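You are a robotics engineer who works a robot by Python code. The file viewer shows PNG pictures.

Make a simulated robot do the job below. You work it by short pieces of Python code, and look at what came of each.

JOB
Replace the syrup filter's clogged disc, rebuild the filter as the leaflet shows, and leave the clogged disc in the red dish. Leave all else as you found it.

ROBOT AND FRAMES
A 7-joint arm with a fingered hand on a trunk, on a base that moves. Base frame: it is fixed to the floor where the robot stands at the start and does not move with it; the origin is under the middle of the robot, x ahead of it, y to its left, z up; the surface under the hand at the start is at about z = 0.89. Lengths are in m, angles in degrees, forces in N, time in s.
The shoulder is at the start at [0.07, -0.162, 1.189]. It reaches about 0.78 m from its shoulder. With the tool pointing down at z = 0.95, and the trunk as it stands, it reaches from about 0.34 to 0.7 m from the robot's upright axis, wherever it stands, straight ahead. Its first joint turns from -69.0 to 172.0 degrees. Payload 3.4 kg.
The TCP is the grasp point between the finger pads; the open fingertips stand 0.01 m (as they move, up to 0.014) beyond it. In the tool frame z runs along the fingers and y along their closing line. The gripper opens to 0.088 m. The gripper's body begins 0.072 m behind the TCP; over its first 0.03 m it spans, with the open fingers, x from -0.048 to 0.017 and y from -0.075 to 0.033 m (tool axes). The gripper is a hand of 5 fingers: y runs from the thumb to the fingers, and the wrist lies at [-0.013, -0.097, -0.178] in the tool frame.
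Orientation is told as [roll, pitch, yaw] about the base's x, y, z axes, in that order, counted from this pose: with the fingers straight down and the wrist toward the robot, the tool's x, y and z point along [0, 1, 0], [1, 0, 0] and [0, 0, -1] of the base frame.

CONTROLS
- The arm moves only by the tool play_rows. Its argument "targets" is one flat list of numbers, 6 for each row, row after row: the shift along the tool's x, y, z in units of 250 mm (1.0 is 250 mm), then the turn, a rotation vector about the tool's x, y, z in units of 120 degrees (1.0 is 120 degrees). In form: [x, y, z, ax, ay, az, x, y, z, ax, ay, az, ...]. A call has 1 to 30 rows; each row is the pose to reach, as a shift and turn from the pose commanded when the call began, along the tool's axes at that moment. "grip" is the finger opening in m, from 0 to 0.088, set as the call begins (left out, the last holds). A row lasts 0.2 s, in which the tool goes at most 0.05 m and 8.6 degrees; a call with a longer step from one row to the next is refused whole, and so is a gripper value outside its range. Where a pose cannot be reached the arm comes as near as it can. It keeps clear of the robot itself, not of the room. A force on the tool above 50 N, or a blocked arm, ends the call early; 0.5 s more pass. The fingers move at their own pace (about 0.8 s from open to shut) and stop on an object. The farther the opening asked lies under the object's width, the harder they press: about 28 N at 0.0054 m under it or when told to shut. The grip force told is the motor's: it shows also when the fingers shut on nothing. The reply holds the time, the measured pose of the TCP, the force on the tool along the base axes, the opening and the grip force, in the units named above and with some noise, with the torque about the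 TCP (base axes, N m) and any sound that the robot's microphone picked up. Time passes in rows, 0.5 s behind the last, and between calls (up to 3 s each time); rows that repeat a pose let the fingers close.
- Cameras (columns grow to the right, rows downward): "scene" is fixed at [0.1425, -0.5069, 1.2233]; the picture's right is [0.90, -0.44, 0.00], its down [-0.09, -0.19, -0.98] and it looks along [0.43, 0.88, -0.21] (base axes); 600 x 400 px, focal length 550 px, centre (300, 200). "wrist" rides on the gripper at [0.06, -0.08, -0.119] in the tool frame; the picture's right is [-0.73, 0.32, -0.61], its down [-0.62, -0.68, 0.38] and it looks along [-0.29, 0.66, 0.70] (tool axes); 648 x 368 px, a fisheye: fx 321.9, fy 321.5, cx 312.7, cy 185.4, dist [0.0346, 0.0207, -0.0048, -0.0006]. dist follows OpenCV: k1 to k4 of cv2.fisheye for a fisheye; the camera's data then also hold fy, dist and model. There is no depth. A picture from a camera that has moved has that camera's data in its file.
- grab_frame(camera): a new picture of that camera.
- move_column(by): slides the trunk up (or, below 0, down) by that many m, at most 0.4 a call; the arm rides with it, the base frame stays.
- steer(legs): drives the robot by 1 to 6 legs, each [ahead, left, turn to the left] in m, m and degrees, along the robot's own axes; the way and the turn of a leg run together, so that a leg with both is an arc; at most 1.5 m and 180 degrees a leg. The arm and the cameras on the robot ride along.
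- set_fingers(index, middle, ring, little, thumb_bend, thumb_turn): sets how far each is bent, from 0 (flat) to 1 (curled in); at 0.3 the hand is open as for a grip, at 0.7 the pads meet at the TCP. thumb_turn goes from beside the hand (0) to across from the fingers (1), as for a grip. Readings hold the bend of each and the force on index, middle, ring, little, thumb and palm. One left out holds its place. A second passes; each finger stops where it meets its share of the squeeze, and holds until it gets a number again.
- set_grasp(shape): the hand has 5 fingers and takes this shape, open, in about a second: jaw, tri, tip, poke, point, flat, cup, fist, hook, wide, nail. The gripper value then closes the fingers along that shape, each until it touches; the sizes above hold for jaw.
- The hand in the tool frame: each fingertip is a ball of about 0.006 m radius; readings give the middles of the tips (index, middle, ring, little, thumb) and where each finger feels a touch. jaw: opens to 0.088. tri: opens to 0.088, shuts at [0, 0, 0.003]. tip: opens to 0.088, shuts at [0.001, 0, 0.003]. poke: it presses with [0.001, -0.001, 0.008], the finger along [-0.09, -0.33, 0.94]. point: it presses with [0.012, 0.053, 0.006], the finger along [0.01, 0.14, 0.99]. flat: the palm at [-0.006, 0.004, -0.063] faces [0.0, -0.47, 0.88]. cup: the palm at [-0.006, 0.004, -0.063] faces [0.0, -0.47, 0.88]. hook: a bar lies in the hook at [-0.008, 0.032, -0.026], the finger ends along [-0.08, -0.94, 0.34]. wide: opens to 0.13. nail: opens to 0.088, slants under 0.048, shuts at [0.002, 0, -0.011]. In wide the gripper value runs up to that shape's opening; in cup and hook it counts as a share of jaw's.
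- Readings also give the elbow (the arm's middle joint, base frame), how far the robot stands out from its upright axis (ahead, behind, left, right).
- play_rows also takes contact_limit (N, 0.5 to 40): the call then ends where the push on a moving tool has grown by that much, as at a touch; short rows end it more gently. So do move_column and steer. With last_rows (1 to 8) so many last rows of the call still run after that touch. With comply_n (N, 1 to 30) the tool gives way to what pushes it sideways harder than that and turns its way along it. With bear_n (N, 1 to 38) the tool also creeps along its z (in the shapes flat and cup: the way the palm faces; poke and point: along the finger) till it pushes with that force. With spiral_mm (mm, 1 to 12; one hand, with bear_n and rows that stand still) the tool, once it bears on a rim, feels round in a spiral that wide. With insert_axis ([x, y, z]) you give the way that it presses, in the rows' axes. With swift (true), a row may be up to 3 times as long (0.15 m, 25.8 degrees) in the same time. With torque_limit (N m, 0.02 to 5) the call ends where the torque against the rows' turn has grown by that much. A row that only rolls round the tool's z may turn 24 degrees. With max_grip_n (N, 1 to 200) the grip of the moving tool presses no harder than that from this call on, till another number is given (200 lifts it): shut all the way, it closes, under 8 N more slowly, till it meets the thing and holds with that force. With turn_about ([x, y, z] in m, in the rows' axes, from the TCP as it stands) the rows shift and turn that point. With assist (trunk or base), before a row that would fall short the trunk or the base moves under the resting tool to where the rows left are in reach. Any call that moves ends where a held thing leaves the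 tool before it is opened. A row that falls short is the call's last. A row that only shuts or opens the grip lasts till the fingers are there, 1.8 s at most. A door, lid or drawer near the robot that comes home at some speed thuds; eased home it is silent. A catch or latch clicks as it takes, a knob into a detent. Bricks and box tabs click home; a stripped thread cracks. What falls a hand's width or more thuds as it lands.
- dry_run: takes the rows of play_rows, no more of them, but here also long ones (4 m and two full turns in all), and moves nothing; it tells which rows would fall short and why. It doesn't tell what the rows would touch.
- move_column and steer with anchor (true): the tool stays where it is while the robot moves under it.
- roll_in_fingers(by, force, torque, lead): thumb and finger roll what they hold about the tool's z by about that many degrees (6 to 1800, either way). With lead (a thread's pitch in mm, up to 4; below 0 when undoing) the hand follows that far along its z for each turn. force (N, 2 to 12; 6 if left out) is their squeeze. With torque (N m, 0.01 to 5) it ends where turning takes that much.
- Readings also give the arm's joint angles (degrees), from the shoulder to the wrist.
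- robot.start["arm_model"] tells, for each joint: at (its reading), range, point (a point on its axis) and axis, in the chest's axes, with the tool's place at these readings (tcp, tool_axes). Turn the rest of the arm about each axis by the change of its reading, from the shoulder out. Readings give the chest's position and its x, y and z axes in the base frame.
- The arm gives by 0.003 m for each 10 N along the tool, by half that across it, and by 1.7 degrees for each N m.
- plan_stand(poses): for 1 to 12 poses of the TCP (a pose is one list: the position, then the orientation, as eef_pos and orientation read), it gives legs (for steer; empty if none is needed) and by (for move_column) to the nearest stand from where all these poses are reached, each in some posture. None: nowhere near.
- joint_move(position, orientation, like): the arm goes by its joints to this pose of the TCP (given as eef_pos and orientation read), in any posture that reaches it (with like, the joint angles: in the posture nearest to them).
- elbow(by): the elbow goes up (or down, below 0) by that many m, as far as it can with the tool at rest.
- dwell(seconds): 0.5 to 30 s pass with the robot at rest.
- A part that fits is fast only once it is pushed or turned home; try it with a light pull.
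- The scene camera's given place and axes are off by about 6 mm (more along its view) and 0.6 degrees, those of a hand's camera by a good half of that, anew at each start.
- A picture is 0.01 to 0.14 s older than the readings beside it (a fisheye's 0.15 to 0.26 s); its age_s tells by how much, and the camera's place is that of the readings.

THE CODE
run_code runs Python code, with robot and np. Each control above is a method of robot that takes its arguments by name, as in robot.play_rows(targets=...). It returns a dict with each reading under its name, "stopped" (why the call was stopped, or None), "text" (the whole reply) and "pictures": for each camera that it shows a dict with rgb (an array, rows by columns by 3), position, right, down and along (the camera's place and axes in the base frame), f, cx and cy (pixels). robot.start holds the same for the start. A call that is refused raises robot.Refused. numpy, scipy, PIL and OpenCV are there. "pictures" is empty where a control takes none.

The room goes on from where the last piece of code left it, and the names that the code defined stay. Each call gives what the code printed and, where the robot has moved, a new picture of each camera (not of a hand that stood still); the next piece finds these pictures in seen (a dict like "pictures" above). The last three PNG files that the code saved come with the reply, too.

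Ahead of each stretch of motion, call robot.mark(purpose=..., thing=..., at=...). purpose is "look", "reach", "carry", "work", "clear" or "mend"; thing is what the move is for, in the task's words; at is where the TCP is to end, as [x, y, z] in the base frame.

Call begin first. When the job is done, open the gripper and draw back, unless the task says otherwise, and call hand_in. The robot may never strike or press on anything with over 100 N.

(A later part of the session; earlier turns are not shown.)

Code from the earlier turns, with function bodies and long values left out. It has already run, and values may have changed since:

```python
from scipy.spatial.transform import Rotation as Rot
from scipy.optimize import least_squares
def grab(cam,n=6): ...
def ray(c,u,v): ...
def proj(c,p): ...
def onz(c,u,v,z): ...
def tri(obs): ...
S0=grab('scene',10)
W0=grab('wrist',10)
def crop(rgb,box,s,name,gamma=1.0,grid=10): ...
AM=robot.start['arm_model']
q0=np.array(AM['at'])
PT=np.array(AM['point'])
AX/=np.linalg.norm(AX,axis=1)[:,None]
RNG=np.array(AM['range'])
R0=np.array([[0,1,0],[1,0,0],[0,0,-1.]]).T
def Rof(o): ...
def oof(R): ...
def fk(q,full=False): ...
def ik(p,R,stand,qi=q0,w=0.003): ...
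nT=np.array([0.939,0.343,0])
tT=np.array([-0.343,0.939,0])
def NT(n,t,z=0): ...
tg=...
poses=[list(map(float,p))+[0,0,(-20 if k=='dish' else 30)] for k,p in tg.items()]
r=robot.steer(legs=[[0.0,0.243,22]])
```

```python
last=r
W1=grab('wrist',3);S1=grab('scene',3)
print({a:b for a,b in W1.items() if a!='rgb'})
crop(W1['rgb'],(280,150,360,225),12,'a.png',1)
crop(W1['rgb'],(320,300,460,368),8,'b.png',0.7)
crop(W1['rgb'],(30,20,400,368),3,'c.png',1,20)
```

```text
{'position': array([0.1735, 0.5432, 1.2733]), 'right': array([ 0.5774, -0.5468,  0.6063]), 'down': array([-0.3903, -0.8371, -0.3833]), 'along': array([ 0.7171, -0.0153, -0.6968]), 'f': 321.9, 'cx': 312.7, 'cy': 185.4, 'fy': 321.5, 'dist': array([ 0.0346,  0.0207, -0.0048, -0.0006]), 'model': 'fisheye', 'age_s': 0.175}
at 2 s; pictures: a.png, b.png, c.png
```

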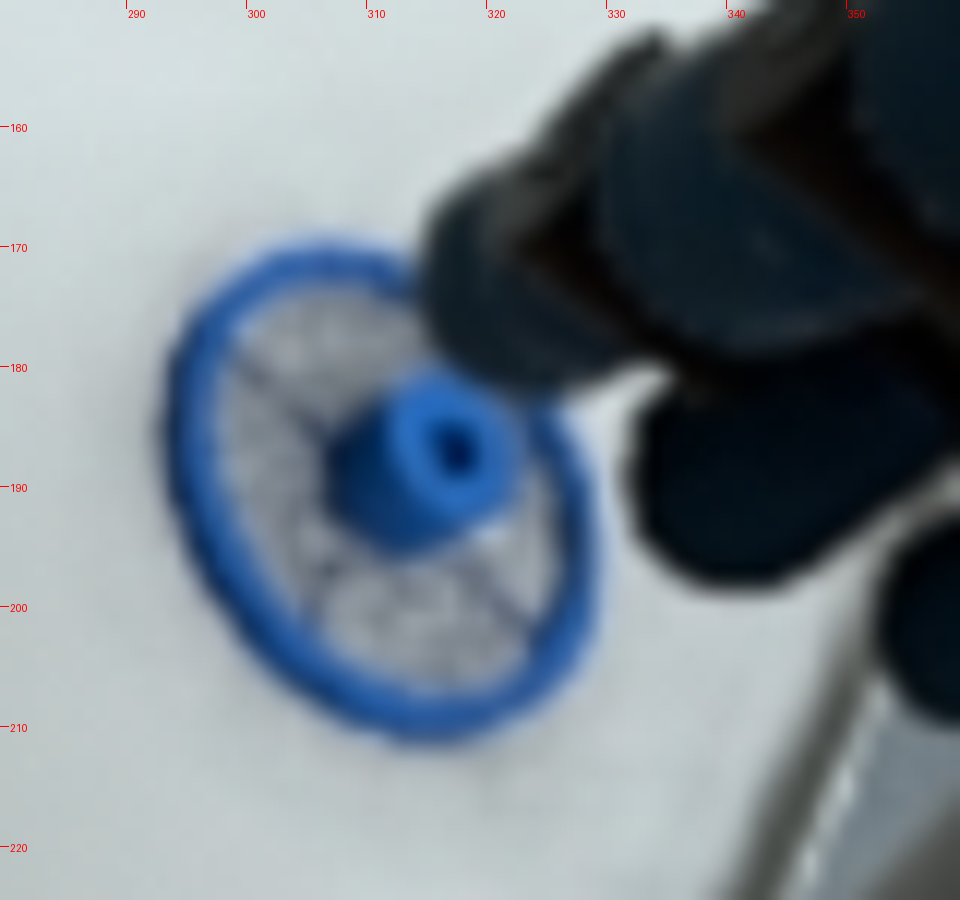

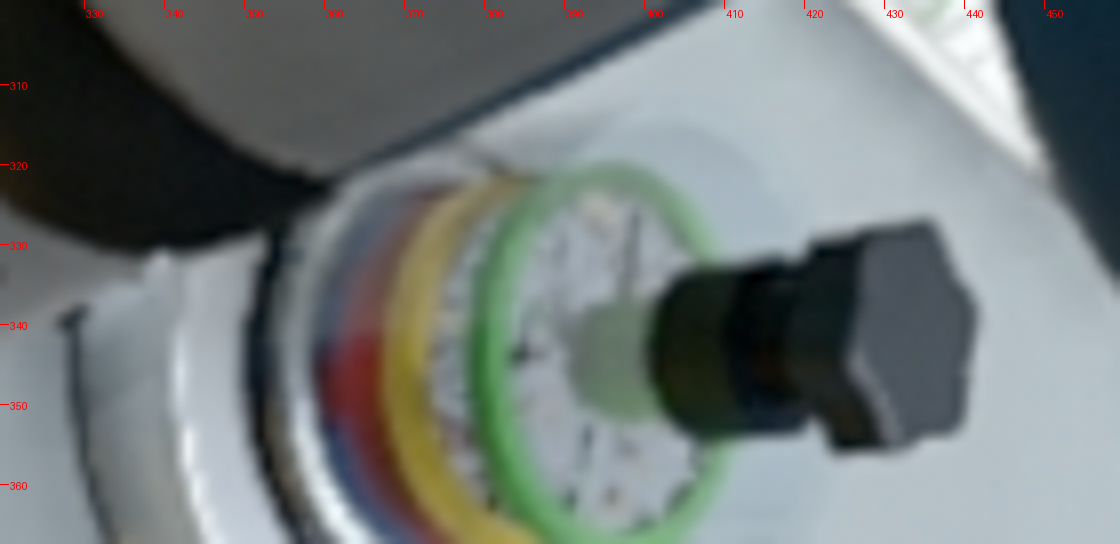

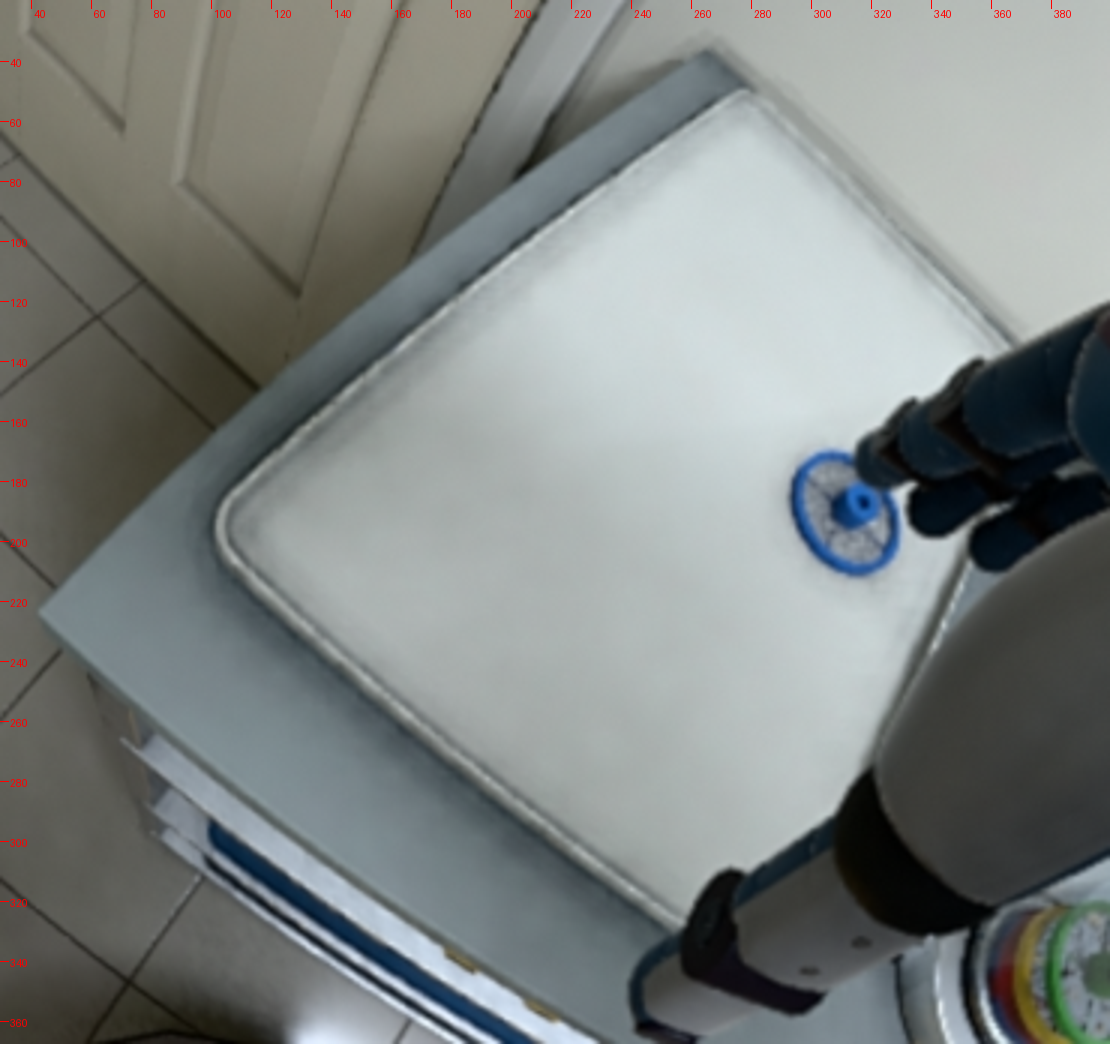

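```python
def pose_of(r): return np.array(r['eef_pos']),Rof(r['orientation'])
def camR(c): return np.array([c['right'],c['down'],c['along']]).T
for c,rr in ((W0,robot.start),(W1,last)):
    p,R=pose_of(rr); print((R.T@(c['position']-p)).round(4),(R.T@camR(c)).round(4).tolist())
p,R=pose_of(last)
tips=np.array(last['fingertips'])
print(proj(W1,tips@R.T+p).round(1)); print(proj(S1,tips@R.T+p).round(1))
p,R=pose_of(robot.start);print(proj(S0,tips@R.T+p).round(1))
print('nut top',tri([(S0,253,207.3),(W0,106.8,123),(W1,433.8,341.3)]))
print('nut top',tri([(W0,106.8,123),(W1,433.8,341.3)]))
print('blue',tri([(W0,30.6,20.7),(W1,317.4,187.1)]))
print('corner',tri([(S0,64,249),(W1,42.5,223)]))
crop(S0['rgb'],(195,60,325,160),8,'a.png',0.6)
crop(S1['rgb'],(55,50,165,140),8,'b.png',0.6)
crop(W1['rgb'],(225,130,405,368),4,'c.png',0.6)
```

```text
[ 0.061  -0.0812 -0.1203] [[-0.7265, -0.6235, -0.2889], [0.3234, -0.6811, 0.6568], [-0.6064, 0.3838, 0.6965]]
[ 0.0603 -0.0803 -0.1192] [[-0.7261, -0.624, -0.2886], [0.3231, -0.6803, 0.6579], [-0.6069, 0.3845, 0.6957]]
[[327.1 174.1]
 [343.1 187.3]
 [363.  200.6]
 [396.5 206.8]
 [264.5 341.2]]
[[130.  120. ]
 [134.8 120.7]
 [139.  119.3]
 [141.7 110.6]
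 [ 79.6 122.4]]
[[290.3 136.5]
 [295.7 138. ]
 [300.4 136.5]
 [303.8 124.6]
 [218.4 139.3]]
nut top (array([0.45099219, 0.28477857, 1.03027257]), [array([-0.5, -2.4]), array([2.8, 3.1]), array([-2.3, -1.1])])
nut top (array([0.44761593, 0.28608555, 1.03623693]), [array([-0.3,  0.7]), array([ 0.2, -0.4])])
blue (array([0.5475763 , 0.52885601, 0.91647507]), [array([-0., -0.]), array([-0.,  0.])])
corner (array([0.18657689, 0.66533052, 0.8873558 ]), [array([-0.6,  0. ]), array([ 0.8, -0.3])])
at 2 s; pictures: a.png, b.png, c.png
```

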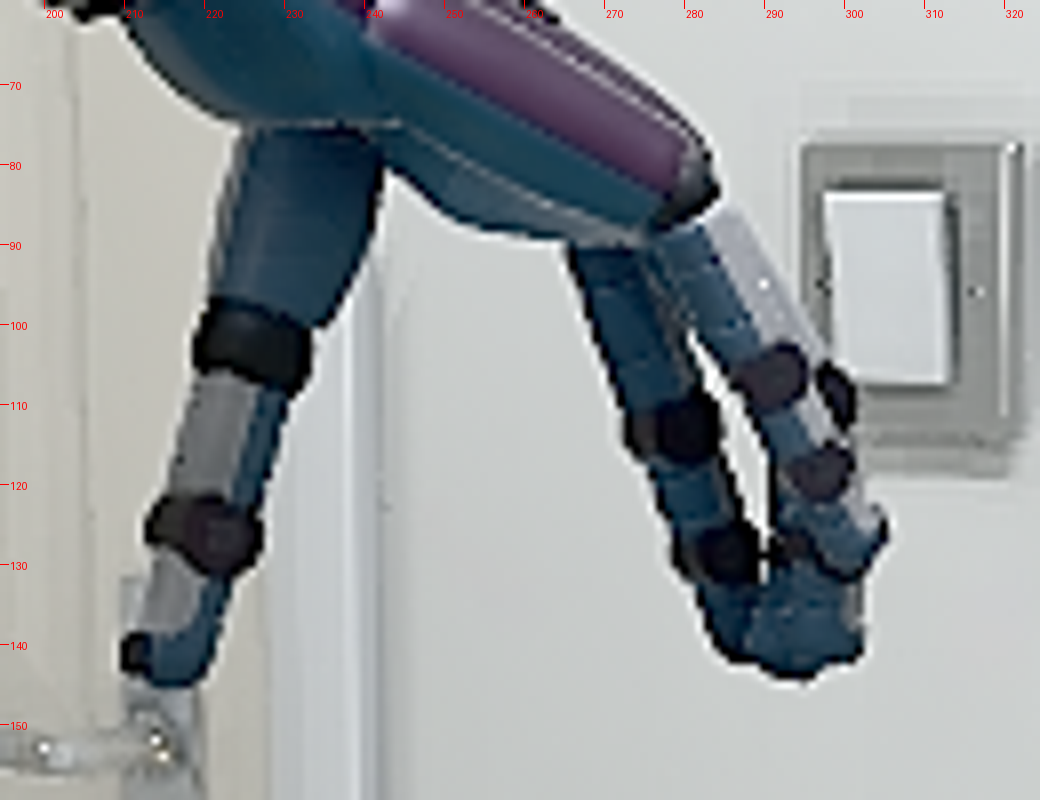

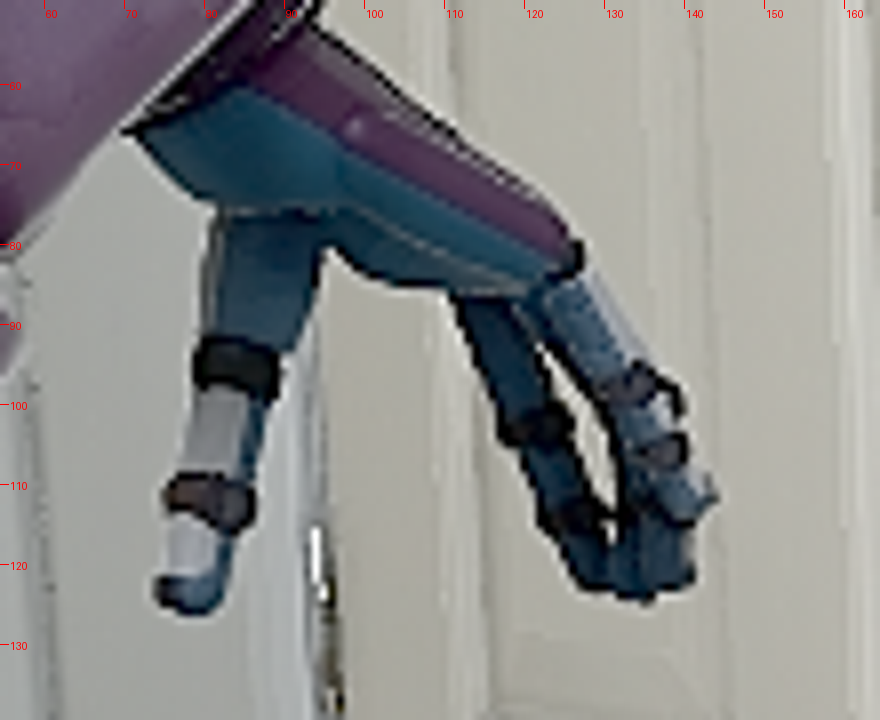

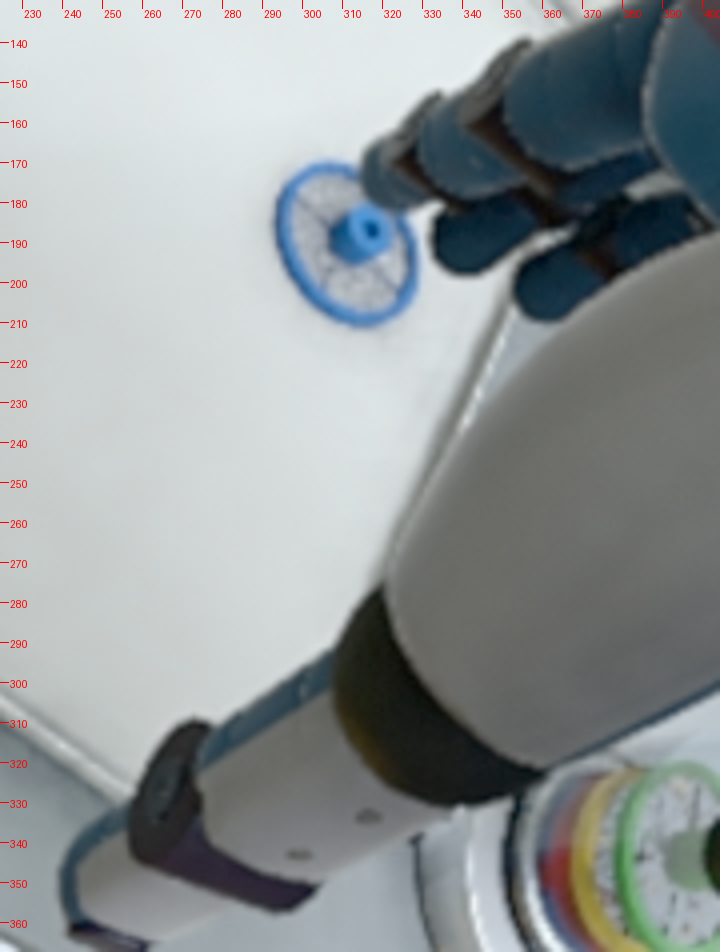

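```python
MP=np.array([0.0605,-0.0806,-0.1196]); 
def corr(c,x):
    c=dict(c);R=camR(c);d=x[:6] if c.get('model')=='fisheye' else x[6:12]
    c['position']=np.array(c['position'])+R@d[:3]/1000
    R=R@Rot.from_rotvec(np.radians(d[3:6])).as_matrix()
    c['right'],c['down'],c['along']=R.T
    return c
OBS=[];KN=[]
def ob(name,*a,s=0.6):
    for c,u,v in a: OBS.append((name,c,u,v,s))
def kn(c,p,u,v,s): KN.append((c,np.array(p),u,v,s))
ob('nut0',(S0,253,207.3),(W0,106.8,123),(W1,433.8,341.3))
ob('blue0',(W0,30.6,20.7),(W1,317.4,187.1),s=0.4)
ob('green0',(S0,253.3,244.7),(W0,101.5,159),(W1,395.5,344.5),s=0.8)
ob('corner',(S0,64,249),(W1,42.5,223),s=1)
ob('leafc',(S0,311,260.8),(W0,127.5,75.5),s=0.8)
ob('noz',(S0,293,293.5),(W0,169,205),s=1)
def tipw(rr,i):
    p,R=pose_of(rr);return R@np.array(rr['fingertips'][i])+p
kn(W1,tipw(last,0),323.5,173.7,2.5);kn(W1,tipw(last,1),341,190,2.5);kn(W1,tipw(last,2),361,201,2.5)
kn(S0,tipw(robot.start,4),216,140.5,1.5);kn(S0,tipw(robot.start,0),286.5,138,1.5);kn(S1,tipw(last,4),78.5,123,1.5);kn(S1,tipw(last,0),128,120.5,1.5)
EXTRA=[lambda P:[(P['nut0'][0]-P['green0'][0])/0.0005,(P['nut0'][1]-P['green0'][1])/0.0005,(P['corner'][2]-P['leafc'][2])/0.001]]
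def BA(verbose=True):
    global X,PTS
    names=sorted({o[0] for o in OBS})
    p0=[tri([(o[1],o[2],o[3]) for o in OBS if o[0]==n])[0] for n in names]
    pri=np.array([2,2,2,.25,.25,.25,3.5,3.5,6,.4,.4,.4])
    def f(z):
        x=z[:12];P={n:z[12+3*i:15+3*i] for i,n in enumerate(names)}
        res=list(x/pri)
        for n,c,u,v,s in OBS: res+=list((proj(corr(c,x),P[n])[0]-[u,v])/s)
        for c,p,u,v,s in KN: res+=list((proj(corr(c,x),p)[0]-[u,v])/s)
        for e in EXTRA: res+=e(P)
        return np.array(res)
    s=least_squares(f,np.r_[np.zeros(12),np.ravel(p0)],x_scale=np.r_[pri,np.ones(3*len(names))*.002])
    X=s.x[:12];PTS={n:s.x[12+3*i:15+3*i] for i,n in enumerate(names)}
    sd=np.sqrt(np.diag(np.linalg.inv(s.jac.T@s.jac)))
    if verbose:
        print('x',X.round(2),'\nsd',sd[:12].round(2),'cost',s.cost,len(s.fun)-len(s.x))
        for i,n in enumerate(names): print(n,PTS[n].round(4),(sd[12+3*i:15+3*i]*1000).round(1),[ (proj(corr(o[1],X),PTS[n])[0]-o[2:4]).round(1).tolist() for o in OBS if o[0]==n])
        print([(proj(corr(c,X),p)[0]-[u,v]).round(1).tolist() for c,p,u,v,s in KN])
BA()
def C(c): return corr(c,X)
for n,(u,v) in dict(nl=(102,195),far=(277,50),front=(255,326),right1=(322,273),right2=(351,208)).items():
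    p=onz(C(W1),u,v,0.905);print(n,p.round(3),round(p@nT,3),round(p@tT,3))
for u,v in ((0,158),(60,76),(123,0)):
    p=onz(C(W0),u,v,0.905);print(p.round(3),round(p@nT,3),round(p@tT,3))
```

```text
x [ 2.11 -0.04  5.57  0.09 -0.17  0.04  2.2  -0.24 -0.88  0.21  0.07 -0.19] 
sd [0.92 0.93 1.19 0.22 0.18 0.1  2.4  2.68 4.33 0.19 0.18 0.2 ] cost 11.604211489772931 27
blue0 [0.5527 0.5291 0.9127] [1.9 1.7 1.7] [[0.0, -0.1], [-0.1, 0.1]]
corner [0.1902 0.663  0.8914] [1.6 1.9 2.6] [[-0.6, -0.4], [0.3, -0.1]]
green0 [0.4542 0.2846 0.9671] [1.3 1.2 1.5] [[-0.3, 0.4], [-0.2, -0.5], [0.1, -0.0]]
leafc [0.6077 0.3741 0.8916] [2.8 2.8 2.6] [[0.6, 0.0], [-0.5, 0.2]]
noz [0.4881 0.2038 0.9083] [1.9 1.7 2.4] [[0.8, -0.4], [-0.6, 0.4]]
nut0 [0.4542 0.2848 1.0305] [1.2 1.2 1.2] [[-0.6, -0.7], [0.6, 0.4], [-0.4, -0.4]]
[[1.2, 0.6], [0.3, -2.1], [0.8, 0.5], [0.3, 0.9], [1.7, 0.8], [-0.3, 0.9], [0.6, 1.2]]
nl [0.263 0.658 0.905] 0.473 0.528
far [0.682 0.802 0.905] 0.916 0.52
front [0.334 0.432 0.905] 0.462 0.291
right1 [0.469 0.42  0.905] 0.584 0.234
right2 [0.603 0.465 0.905] 0.726 0.23
[0.399 0.389 0.905] 0.508 0.228
[0.526 0.427 0.905] 0.641 0.22
[0.708 0.493 0.905] 0.834 0.22
at 2 s; pictures: none, as the robot has not moved
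```

```python
for i in range(4):
    g=robot.grab_frame(camera='wrist'); print({k:v for k,v in g.items() if k not in('pictures','text')}, g['pictures']['wrist']['position'],g['pictures']['wrist']['right'], g['pictures']['wrist']['rgb'][100,100])
print(r['pictures']['wrist']['position'], seen['wrist']['position'])
from scipy.spatial.transform import Slerp
from scipy.interpolate import CubicSpline, PchipInterpolator
def rows_from(p0,R0_,poses):
    out=[]
    for p,R in poses:
        out+=list(R0_.T@(np.array(p)-p0)/0.25)+list(np.degrees(Rot.from_matrix(R0_.T@R).as_rotvec())/120)
    return [float(v) for v in out]
def path(p0,R0_,wps,R1=None,v=0.035,w=7.0,blend=0.03,rspan=(0,1),minrows=2):
    """polyline with rounded corners, eased; orientation slerped over rspan of the length"""
    pts=[np.array(p0,float)]+[np.array(a,float) for a in wps]
    dense=[pts[0]]
    for i in range(1,len(pts)-1):
        a,b,c=pts[i-1],pts[i],pts[i+1]
        bl=blend[i-1] if np.ndim(blend) else blend
        la,lc=np.linalg.norm(a-b),np.linalg.norm(c-b)
        s=b+(a-b)/la*min(bl,la*(1 if i==1 else .5));e=b+(c-b)/lc*min(bl,lc*(1 if i==len(pts)-2 else .5))
        for t in np.linspace(0,1,15): dense.append((1-t)**2*s+2*t*(1-t)*b+t*t*e)
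    dense.append(pts[-1]);dense=np.array(dense)
    L=np.r_[0,np.cumsum(np.linalg.norm(np.diff(dense,axis=0),axis=1)+1e-9)]
    if R1 is None:R1=R0_
    rv=Rot.from_matrix(R0_.T@R1).as_rotvec()
    n=minrows
    while True:
        t=np.arange(1,n+1)/n;s=0.45*t+0.55*(t*t*(3-2*t))
        P=np.array([np.interp(s*L[-1],L,dense[:,k]) for k in range(3)]).T
        u=np.clip((s-rspan[0])/(rspan[1]-rspan[0]),0,1)
        if np.max(np.diff(np.r_[0,s]))*L[-1]<=v and np.max(np.diff(np.r_[0,u]))*np.degrees(np.linalg.norm(rv))<=w:break
        n+=1
    return [(P[i],R0_@Rot.from_rotvec(rv*u[i]).as_matrix()) for i in range(n)]
CMD=list(pose_of(last))
def show(r,keys=('stopped','time','eef_pos','orientation','ft_force','moment','opening','grasp_force','finger forces','fingertips','joint angles')):
    t=r['text'].split('\n')
    skip=('elbow','trunk','robot x','stands out','chest','bend','shape')
    print(' | '.join(l for l in t if not l.startswith(skip)))
def play(poses,quiet=False,**kw):
    global CMD,last
    assert len(poses)<=30,len(poses)
    r=robot.play_rows(targets=rows_from(CMD[0],CMD[1],poses),**kw);last=r
    if r['stopped'] or any(k in kw for k in('bear_n','comply_n')): CMD=list(pose_of(r))
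    else: CMD=[np.array(poses[-1][0]),poses[-1][1]]
    if not quiet: show(r)
    return r
def go(wps,o=None,v=0.035,w=7.0,blend=0.03,rspan=(0,1),minrows=2,dry=False,hold=0,**kw):
    R1=None if o is None else (Rof(o) if np.ndim(o)==1 else o)
    ps=path(CMD[0],CMD[1],wps,R1,v,w,blend,rspan,minrows);ps+= [ps[-1]]*hold
    if dry:
        print(len(ps),robot.dry_run(targets=rows_from(CMD[0],CMD[1],ps))['text'][:600]);return
    return play(ps,**kw)
go([[0.44,0.31,1.11],[0.454,0.285,1.065]],[0,0,15],dry=True)
```

```text
{'stopped': None, 'taken': ''} [0.1735 0.5432 1.2733] [ 0.5774 -0.5468  0.6063] [111 108  94]
{'stopped': None, 'taken': ''} [0.1735 0.5432 1.2733] [ 0.5774 -0.5468  0.6063] [118 115  99]
{'stopped': None, 'taken': ''} [0.1735 0.5432 1.2733] [ 0.5774 -0.5468  0.6063] [110 106  92]
{'stopped': None, 'taken': ''} [0.1735 0.5432 1.2733] [ 0.5774 -0.5468  0.6063] [107 104  90]
Traceback (most recent call last):
  File "code10", line 4, in <module>
    print(r['pictures']['wrist']['position'], seen['wrist']['position'])
          ~~~~~~~~~~~~~^^^^^^^^^
KeyError: 'wrist'
at 2 s; pictures: none, as the robot has not moved
```

```python
def rows_from(p0,R0_,poses):
    out=[]
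    for p,R in poses:
        out+=list(R0_.T@(np.array(p)-p0)/0.25)+list(np.degrees(Rot.from_matrix(R0_.T@R).as_rotvec())/120)
    return [float(v) for v in out]
def path(p0,R0_,wps,R1=None,v=0.035,w=7.0,blend=0.03,rspan=(0,1),minrows=2):
    pts=[np.array(p0,float)]+[np.array(a,float) for a in wps]
    dense=[pts[0]]
    for i in range(1,len(pts)-1):
        a,b,c=pts[i-1],pts[i],pts[i+1]
        bl=blend[i-1] if np.ndim(blend) else blend
        la,lc=np.linalg.norm(a-b),np.linalg.norm(c-b)
        s=b+(a-b)/la*min(bl,la*(1 if i==1 else .5));e=b+(c-b)/lc*min(bl,lc*(1 if i==len(pts)-2 else .5))
        for t in np.linspace(0,1,15): dense.append((1-t)**2*s+2*t*(1-t)*b+t*t*e)
    dense.append(pts[-1]);dense=np.array(dense)
    L=np.r_[0,np.cumsum(np.linalg.norm(np.diff(dense,axis=0),axis=1)+1e-9)]
    if R1 is None:R1=R0_
    rv=Rot.from_matrix(R0_.T@R1).as_rotvec()
    n=minrows
    while True:
        t=np.arange(1,n+1)/n;s=0.45*t+0.55*(t*t*(3-2*t))
        P=np.array([np.interp(s*L[-1],L,dense[:,k]) for k in range(3)]).T
        u=np.clip((s-rspan[0])/(rspan[1]-rspan[0]),0,1)
        if np.max(np.diff(np.r_[0,s]))*L[-1]<=v and np.max(np.diff(np.r_[0,u]))*np.degrees(np.linalg.norm(rv))<=w:break
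        n+=1
    return [(P[i],R0_@Rot.from_rotvec(rv*u[i]).as_matrix()) for i in range(n)]
CMD=list(pose_of(last))
def show(r):
    t=r['text'].split('\n')
    skip=('elbow','trunk','robot x','stands out','chest','shape')
    print(' | '.join(l for l in t if not l.startswith(skip)))
def play(poses,quiet=False,**kw):
    global CMD,last
    assert len(poses)<=30,len(poses)
    r=robot.play_rows(targets=rows_from(CMD[0],CMD[1],poses),**kw);last=r
    if r['stopped'] or any(k in kw for k in('bear_n','comply_n')): CMD=list(pose_of(r))
    else: CMD=[np.array(poses[-1][0]),poses[-1][1]]
    if not quiet: show(r)
    return r
def go(wps,o=None,v=0.035,w=7.0,blend=0.03,rspan=(0,1),minrows=2,dry=False,hold=0,**kw):
    R1=None if o is None else (Rof(o) if np.ndim(o)==1 else o)
    ps=path(CMD[0],CMD[1],wps,R1,v,w,blend,rspan,minrows);ps+= [ps[-1]]*hold
    if dry:
        print(len(ps),robot.dry_run(targets=rows_from(CMD[0],CMD[1],ps))['text'][:600]);return
    return play(ps,**kw)
go([[0.44,0.305,1.12],[0.454,0.285,1.065]],[0,0,15],dry=True)
```

```text
12 every row is in reach
fingertips at the last pose, as now bent (base frame): [[0.5, 0.303, 1.063], [0.504, 0.29, 1.062], [0.508, 0.276, 1.065], [0.509, 0.263, 1.081], [0.405, 0.272, 1.064]]
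at 2 s; pictures: scene, wrist
```

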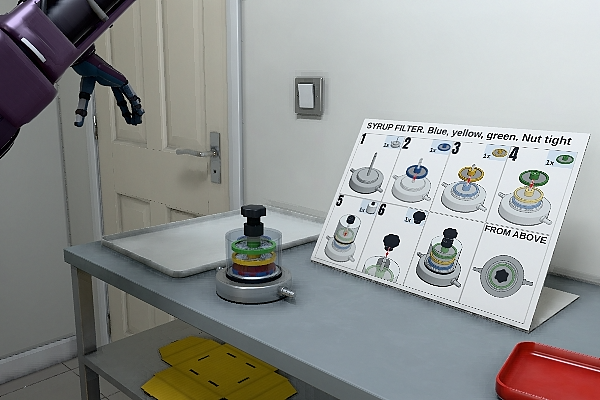

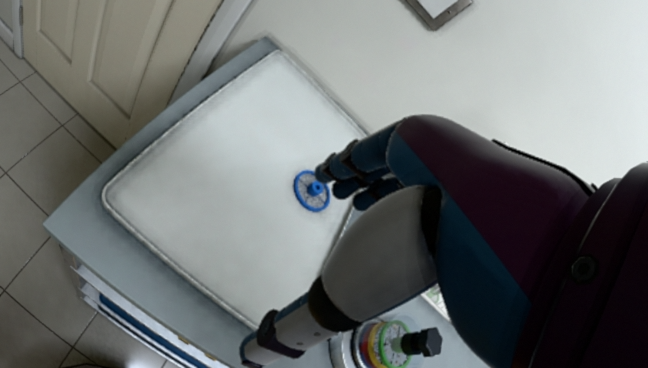

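```python
c0=PTS['nut0']
pl=[onz(C(W0),u,v,c0[2]) for u,v in [(115,105),(130.3,122.5),(121.5,140),(99,141),(84,125),(93.5,106.5)]]
m=np.mean(pl,0);print(m)
for p in pl: print(np.degrees(np.arctan2(p[1]-m[1],p[0]-m[0])).round(1),np.linalg.norm(p-m).round(4))
```

```text
[0.45441955 0.28515827 1.03049355]
24.3 0.0197
-41.6 0.0199
-99.4 0.0196
-157.8 0.0185
142.2 0.0195
81.3 0.0197
at 2 s; pictures: none, as the robot has not moved
```

```python
robot.mark(purpose="reach",thing="syrup filter's nut",at=[0.4543,0.285,1.027])
r=robot.set_grasp(shape='tip');show(r)
r=go([[0.44,0.305,1.115],[0.4543,0.285,1.056]],[0,0,-8.5],grip=0.056,blend=0.06)
```

```text
time: 3.1 | eef_pos: [0.2713, 0.5175, 1.1521] | orientation: [0.1, 0.1, 22.5] | ft_force: [-0.6, 0.8, -0.5] | moment: [0.01, 0.03, 0.0] | opening: 0.0881 | grasp_force: 0.0 | bend: [0.31, 0.92, 0.93, 0.92, 0.33, 0.97] | finger forces: [0.0, 0.0, 0.0, 0.0, 0.0, 0.1] | fingertips: [[-0.0001, 0.0489, 0.0017], [-0.0065, -0.0032, -0.0378], [-0.0207, -0.0061, -0.0428], [-0.0309, -0.0077, -0.0472], [0.0, -0.0503, 0.0012]] | joint angles: [130.5, -0.6, -98.6, 103.9, -88.6, 80.8, -75.8]
time: 6.6 | eef_pos: [0.4542, 0.2845, 1.0549] | orientation: [0.3, 0.0, -8.4] | ft_force: [0.1, 0.9, 0.2] | moment: [0.01, 0.02, 0.0] | opening: 0.0598 | grasp_force: 0.0 | bend: [0.44, 0.93, 0.95, 0.96, 0.42, 0.99] | finger forces: [0.0, 0.0, 0.0, 0.0, 0.1, 0.1] | fingertips: [[0.0001, 0.0336, 0.004], [-0.0074, -0.0033, -0.0398], [-0.0209, -0.0055, -0.046], [-0.0308, -0.0072, -0.0523], [-0.0004, -0.0347, 0.0035]] | joint angles: [134.8, 30.9, -137.2, 122.1, -104.0, 68.0, -62.5] | joints allow a turn about the tool's z of: [60.0, -60.0]
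at 7 s; pictures: scene, wrist
```

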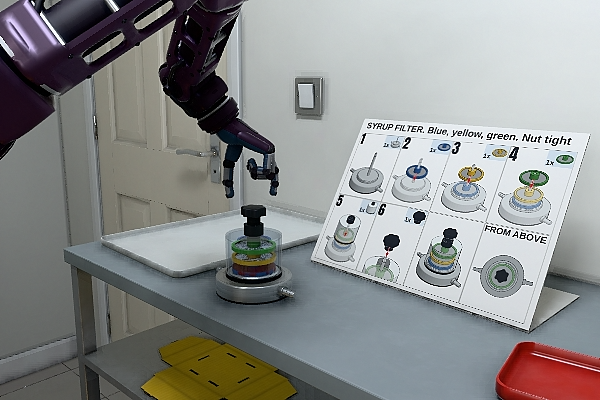

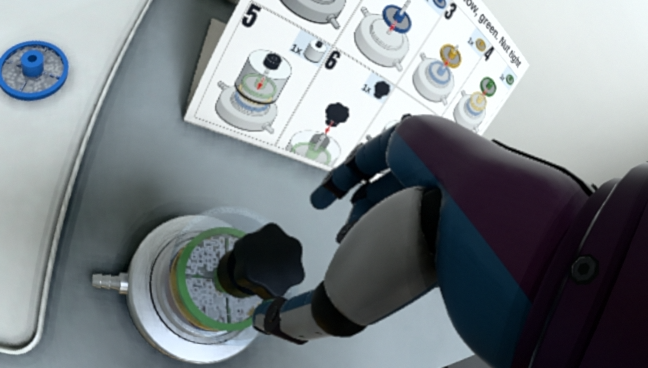

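```python
r2=last
W2=grab('wrist',5);S2=grab('scene',5)
crop(W2['rgb'],(205,165,365,350),6,'a.png',0.5)
crop(W2['rgb'],(0,30,90,120),10,'b.png',1)
crop(S2['rgb'],(200,110,310,245),8,'c.png',0.6)
print(proj(C(W2),PTS['nut0']),proj(C(W2),PTS['blue0']),proj(C(W2),PTS['leafc']),proj(C(W2),[tipw(r2,0),tipw(r2,4)]),proj(C(S2),[tipw(r2,0),tipw(r2,4)]))
```

```text
[[275.84641117 258.46326416]] [[32.25935542 57.3773182 ]] [[182.51459168 118.3825865 ]] [[320.23280067 199.47584879]
 [271.10392242 314.46840629]] [[272.86568418 192.80812616]
 [230.52147665 195.08253253]]
at 7 s; pictures: a.png, b.png, c.png
```

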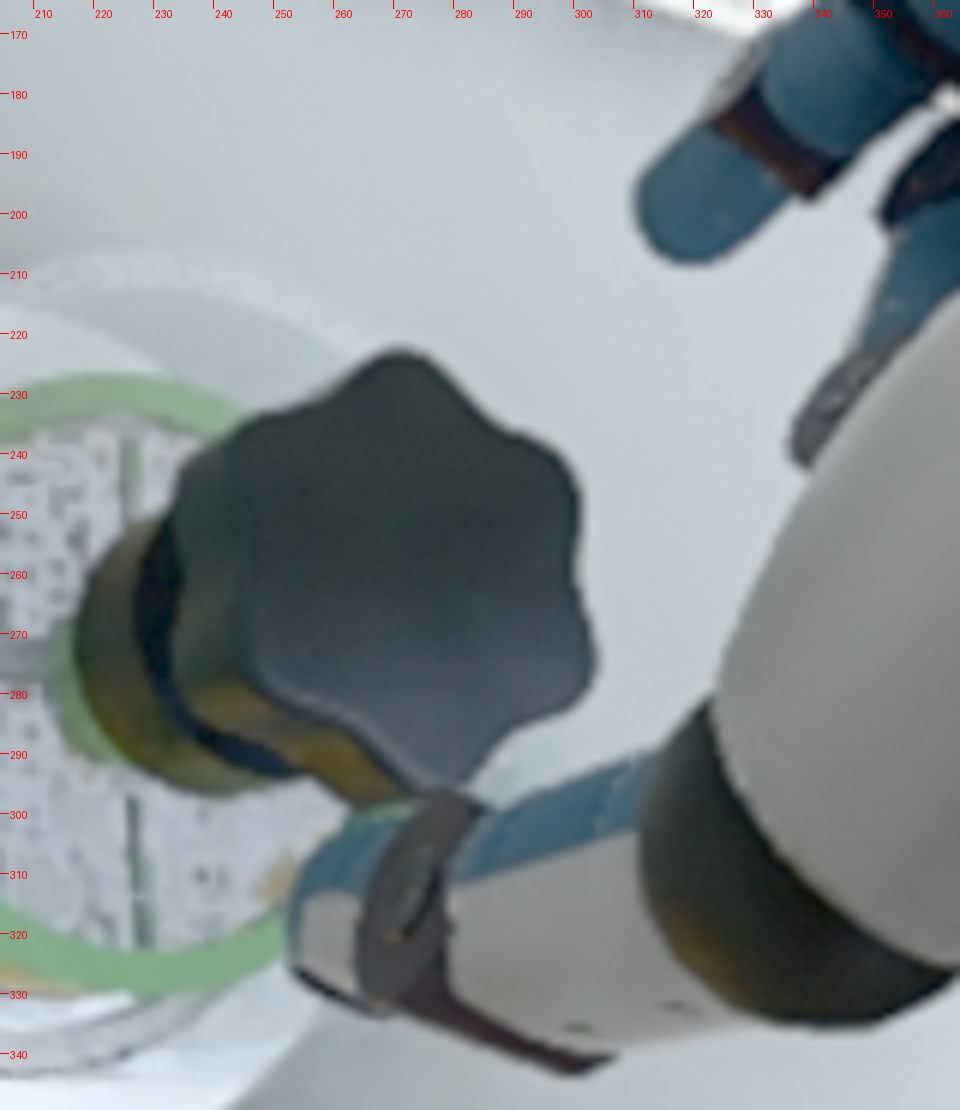

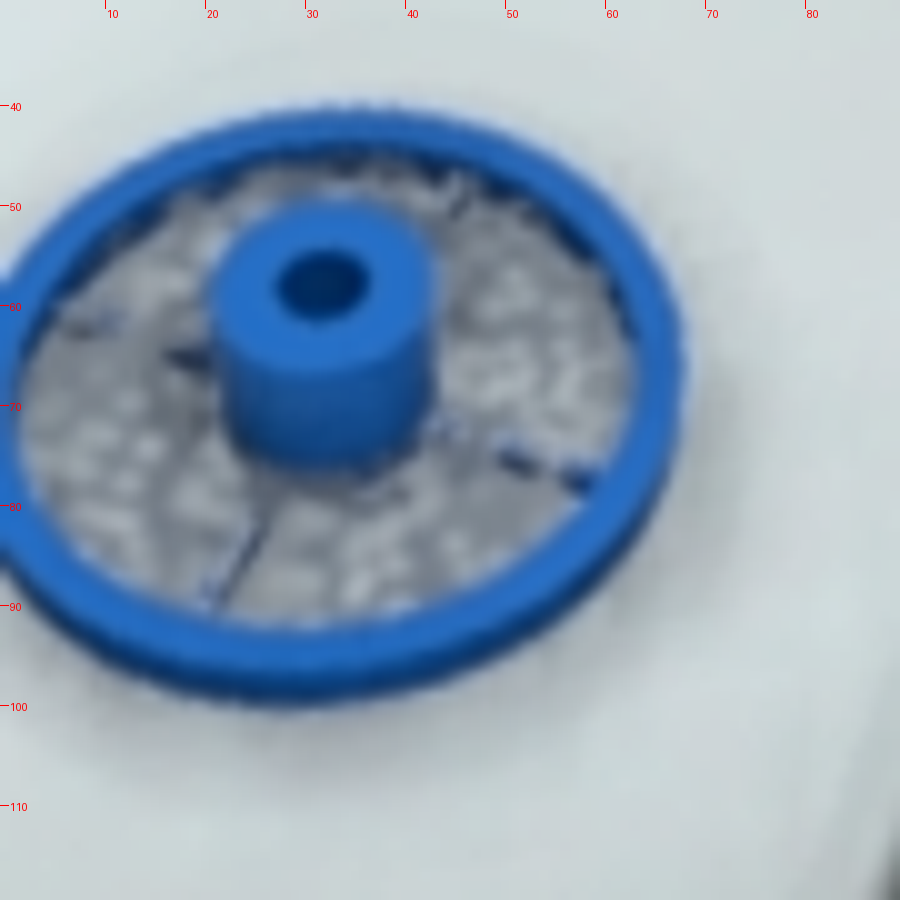

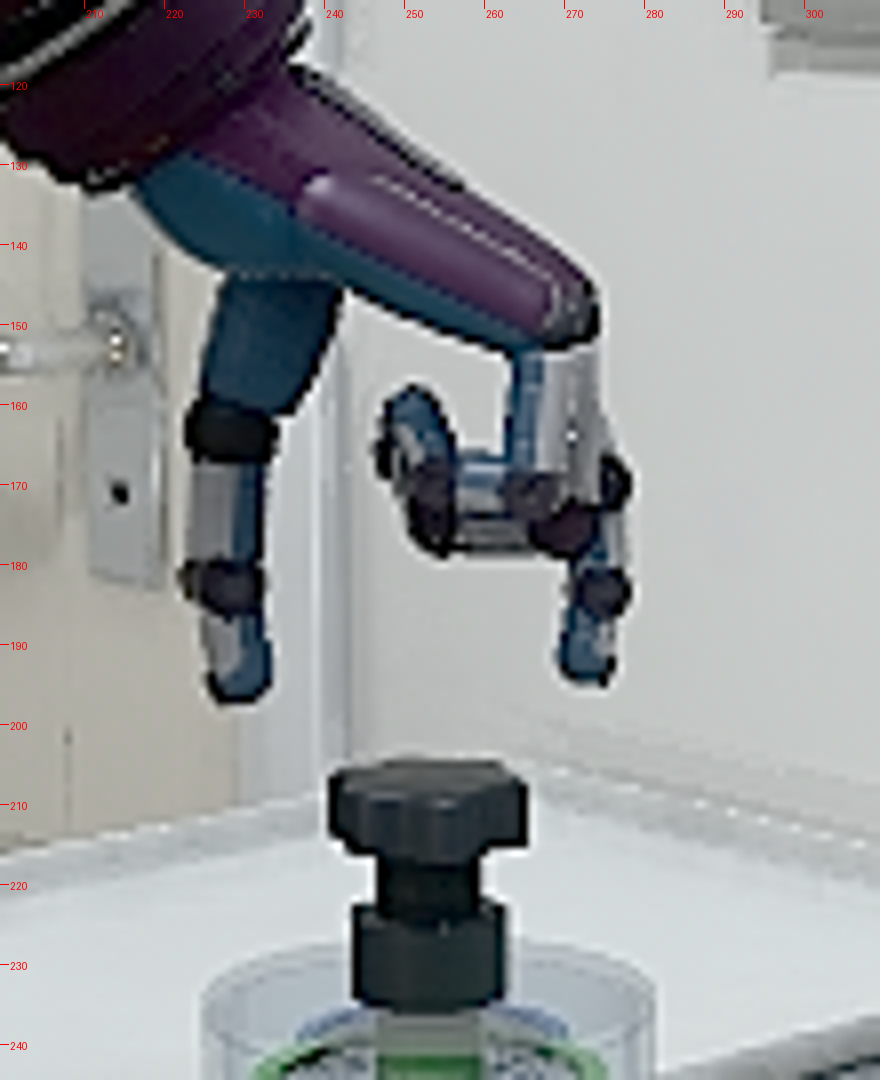

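```python
ob('nut0',(W2,274.3,259.5),s=0.8);ob('blue0',(W2,31.8,57.9),s=0.4);ob('leafc',(W2,184,119),s=1.2)
kn(W2,tipw(r2,0),319.8,199,1.5);kn(S2,tipw(r2,0),272.7,191.5,0.8);kn(S2,tipw(r2,4),229.5,193.5,0.8)
BA()
from PIL import ImageDraw
def circ(c,r,z,n=90):
    a=np.linspace(0,2*np.pi,n);return np.c_[c[0]+r*np.cos(a),c[1]+r*np.sin(a),np.full(n,z)]
def overlay(c,box,s,name,curves,gamma=0.6,col=(255,0,255)):
    im=crop(c['rgb'],box,s,None,gamma);d=ImageDraw.Draw(im)
    for cv in curves:
        uv=(proj(C(c),cv)-box[:2]+.5)*s
        for x,y in uv: d.ellipse([x-1,y-1,x+1,y+1],fill=col)
    im.save(name)
F=PTS['nut0'][:2]
cv=[circ(F,.02,1.030),circ(F,.02,1.017),circ(F,.015,1.004),circ(F,.015,.988),circ(F,.046,.988),circ(F,.035,.966),circ(F,.035,.948),circ(F,.035,.924),circ(F,.06,.915),circ(F,.06,.893)]
overlay(S0,(200,195,310,315),9,'a.png',cv)
overlay(W2,(110,190,320,368),5,'b.png',cv)
overlay(W0,(10,90,190,250),6,'c.png',cv)
```

```text
x [ 2.6  -0.32  6.74 -0.05 -0.31 -0.02  2.43  0.13 -2.12  0.15  0.09 -0.12] 
sd [0.63 0.63 1.   0.12 0.1  0.08 2.37 2.64 3.85 0.18 0.17 0.19] cost 15.044388509754867 39
blue0 [0.5522 0.5287 0.9115] [1.2 1.  1.4] [[-0.1, -0.0], [-0.1, 0.1], [0.1, -0.0]]
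corner [0.1901 0.6626 0.8904] [1.3 1.5 2. ] [[-0.6, -0.5], [0.3, -0.1]]
green0 [0.4544 0.2843 0.9658] [0.8 0.8 1.2] [[-0.3, 0.3], [-0.2, -0.5], [-0.0, 0.0]]
leafc [0.6074 0.3727 0.8906] [1.7 1.4 1.8] [[0.5, -0.2], [0.1, 0.4], [-0.8, -0.0]]
noz [0.4882 0.2034 0.9067] [1.5 1.4 2.1] [[0.8, -0.3], [-0.5, 0.4]]
nut0 [0.4544 0.2845 1.0292] [0.7 0.7 0.8] [[-0.7, -0.7], [0.4, 0.6], [-0.6, -0.2], [0.3, -0.4]]
[[1.2, 0.2], [0.4, -2.4], [1.1, 0.4], [-0.0, 0.1], [1.3, 0.0], [-0.5, 0.4], [0.4, 0.6], [0.4, 0.3], [-0.1, 0.5], [0.8, 0.8]]
at 7 s; pictures: a.png, b.png, c.png
```

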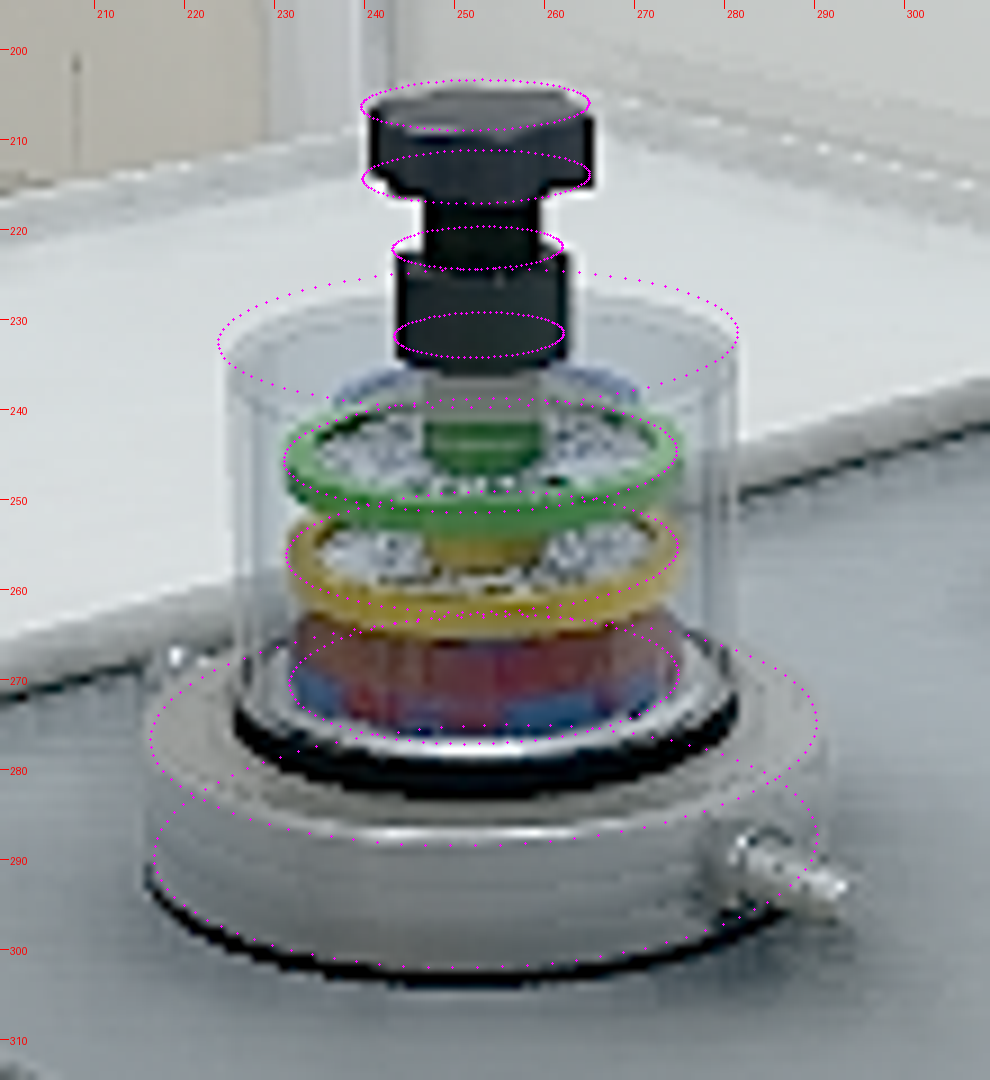

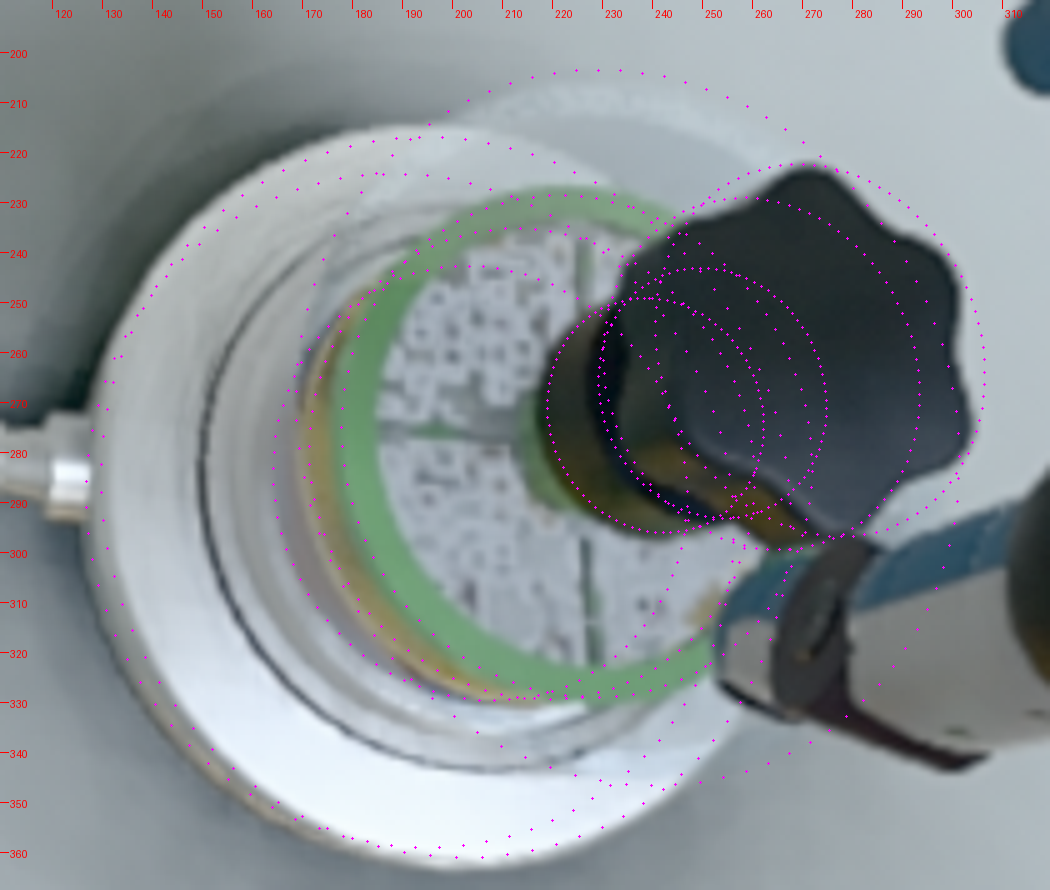

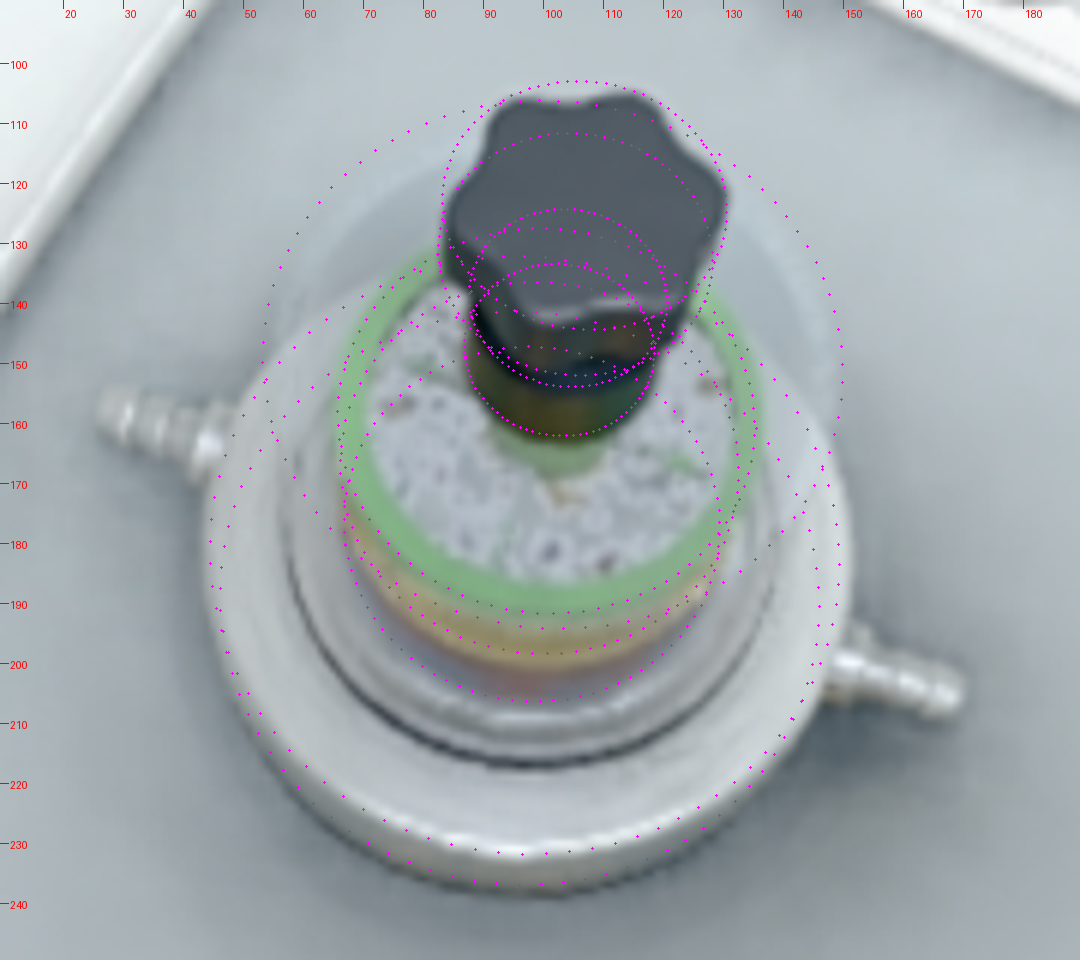

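```python
F=np.array([0.4547,0.2847])
r=go([[F[0]+0.0004,F[1],1.026]],[0,0,-8.5],v=0.012)
r=play([tuple(CMD)],grip=0.0,max_grip_n=8)
```

```text
time: 7.8 | eef_pos: [0.4549, 0.2835, 1.0248] | orientation: [0.2, 0.0, -8.4] | ft_force: [0.1, 0.7, -0.1] | moment: [0.01, 0.02, 0.03] | opening: 0.0598 | grasp_force: 0.0 | bend: [0.44, 0.93, 0.95, 0.96, 0.42, 0.99] | finger forces: [0.0, 0.0, 0.0, 0.0, 0.0, 0.0] | fingertips: [[0.0001, 0.0336, 0.004], [-0.0074, -0.0033, -0.0398], [-0.0209, -0.0055, -0.046], [-0.0308, -0.0072, -0.0523], [-0.0004, -0.0347, 0.0035]] | joint angles: [130.4, 30.3, -138.3, 122.7, -109.2, 67.4, -58.0] | joints allow a turn about the tool's z of: [60.0, -60.0]
time: 10.2 | eef_pos: [0.4548, 0.2836, 1.0247] | orientation: [0.3, 0.0, -8.4] | ft_force: [-0.4, 0.4, 0.2] | mean force: [0.09, 0.0, 0.11] | moment: [0.02, 0.04, 0.05] | opening: 0.0325 | grasp_force: 7.9 | bend: [0.54, 0.97, 0.98, 0.99, 0.57, 1.0] | finger forces: [7.7, 0.1, 0.1, 0.0, 7.7, 0.0] | fingertips: [[-0.0001, 0.0244, 0.003], [-0.0069, -0.0026, -0.0451], [-0.0207, -0.0064, -0.0494], [-0.0302, -0.0069, -0.0554], [0.0, -0.0207, 0.0033]] | touch: [[-0.0002, 0.0203, 0.0029], -, -, -, [-0.0005, -0.0175, 0.0037]] | joint angles: [130.4, 30.3, -138.3, 122.7, -109.3, 67.4, -58.0] | joints allow a turn about the tool's z of: [60.0, -60.0]
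at 10 s; pictures: scene, wrist
```

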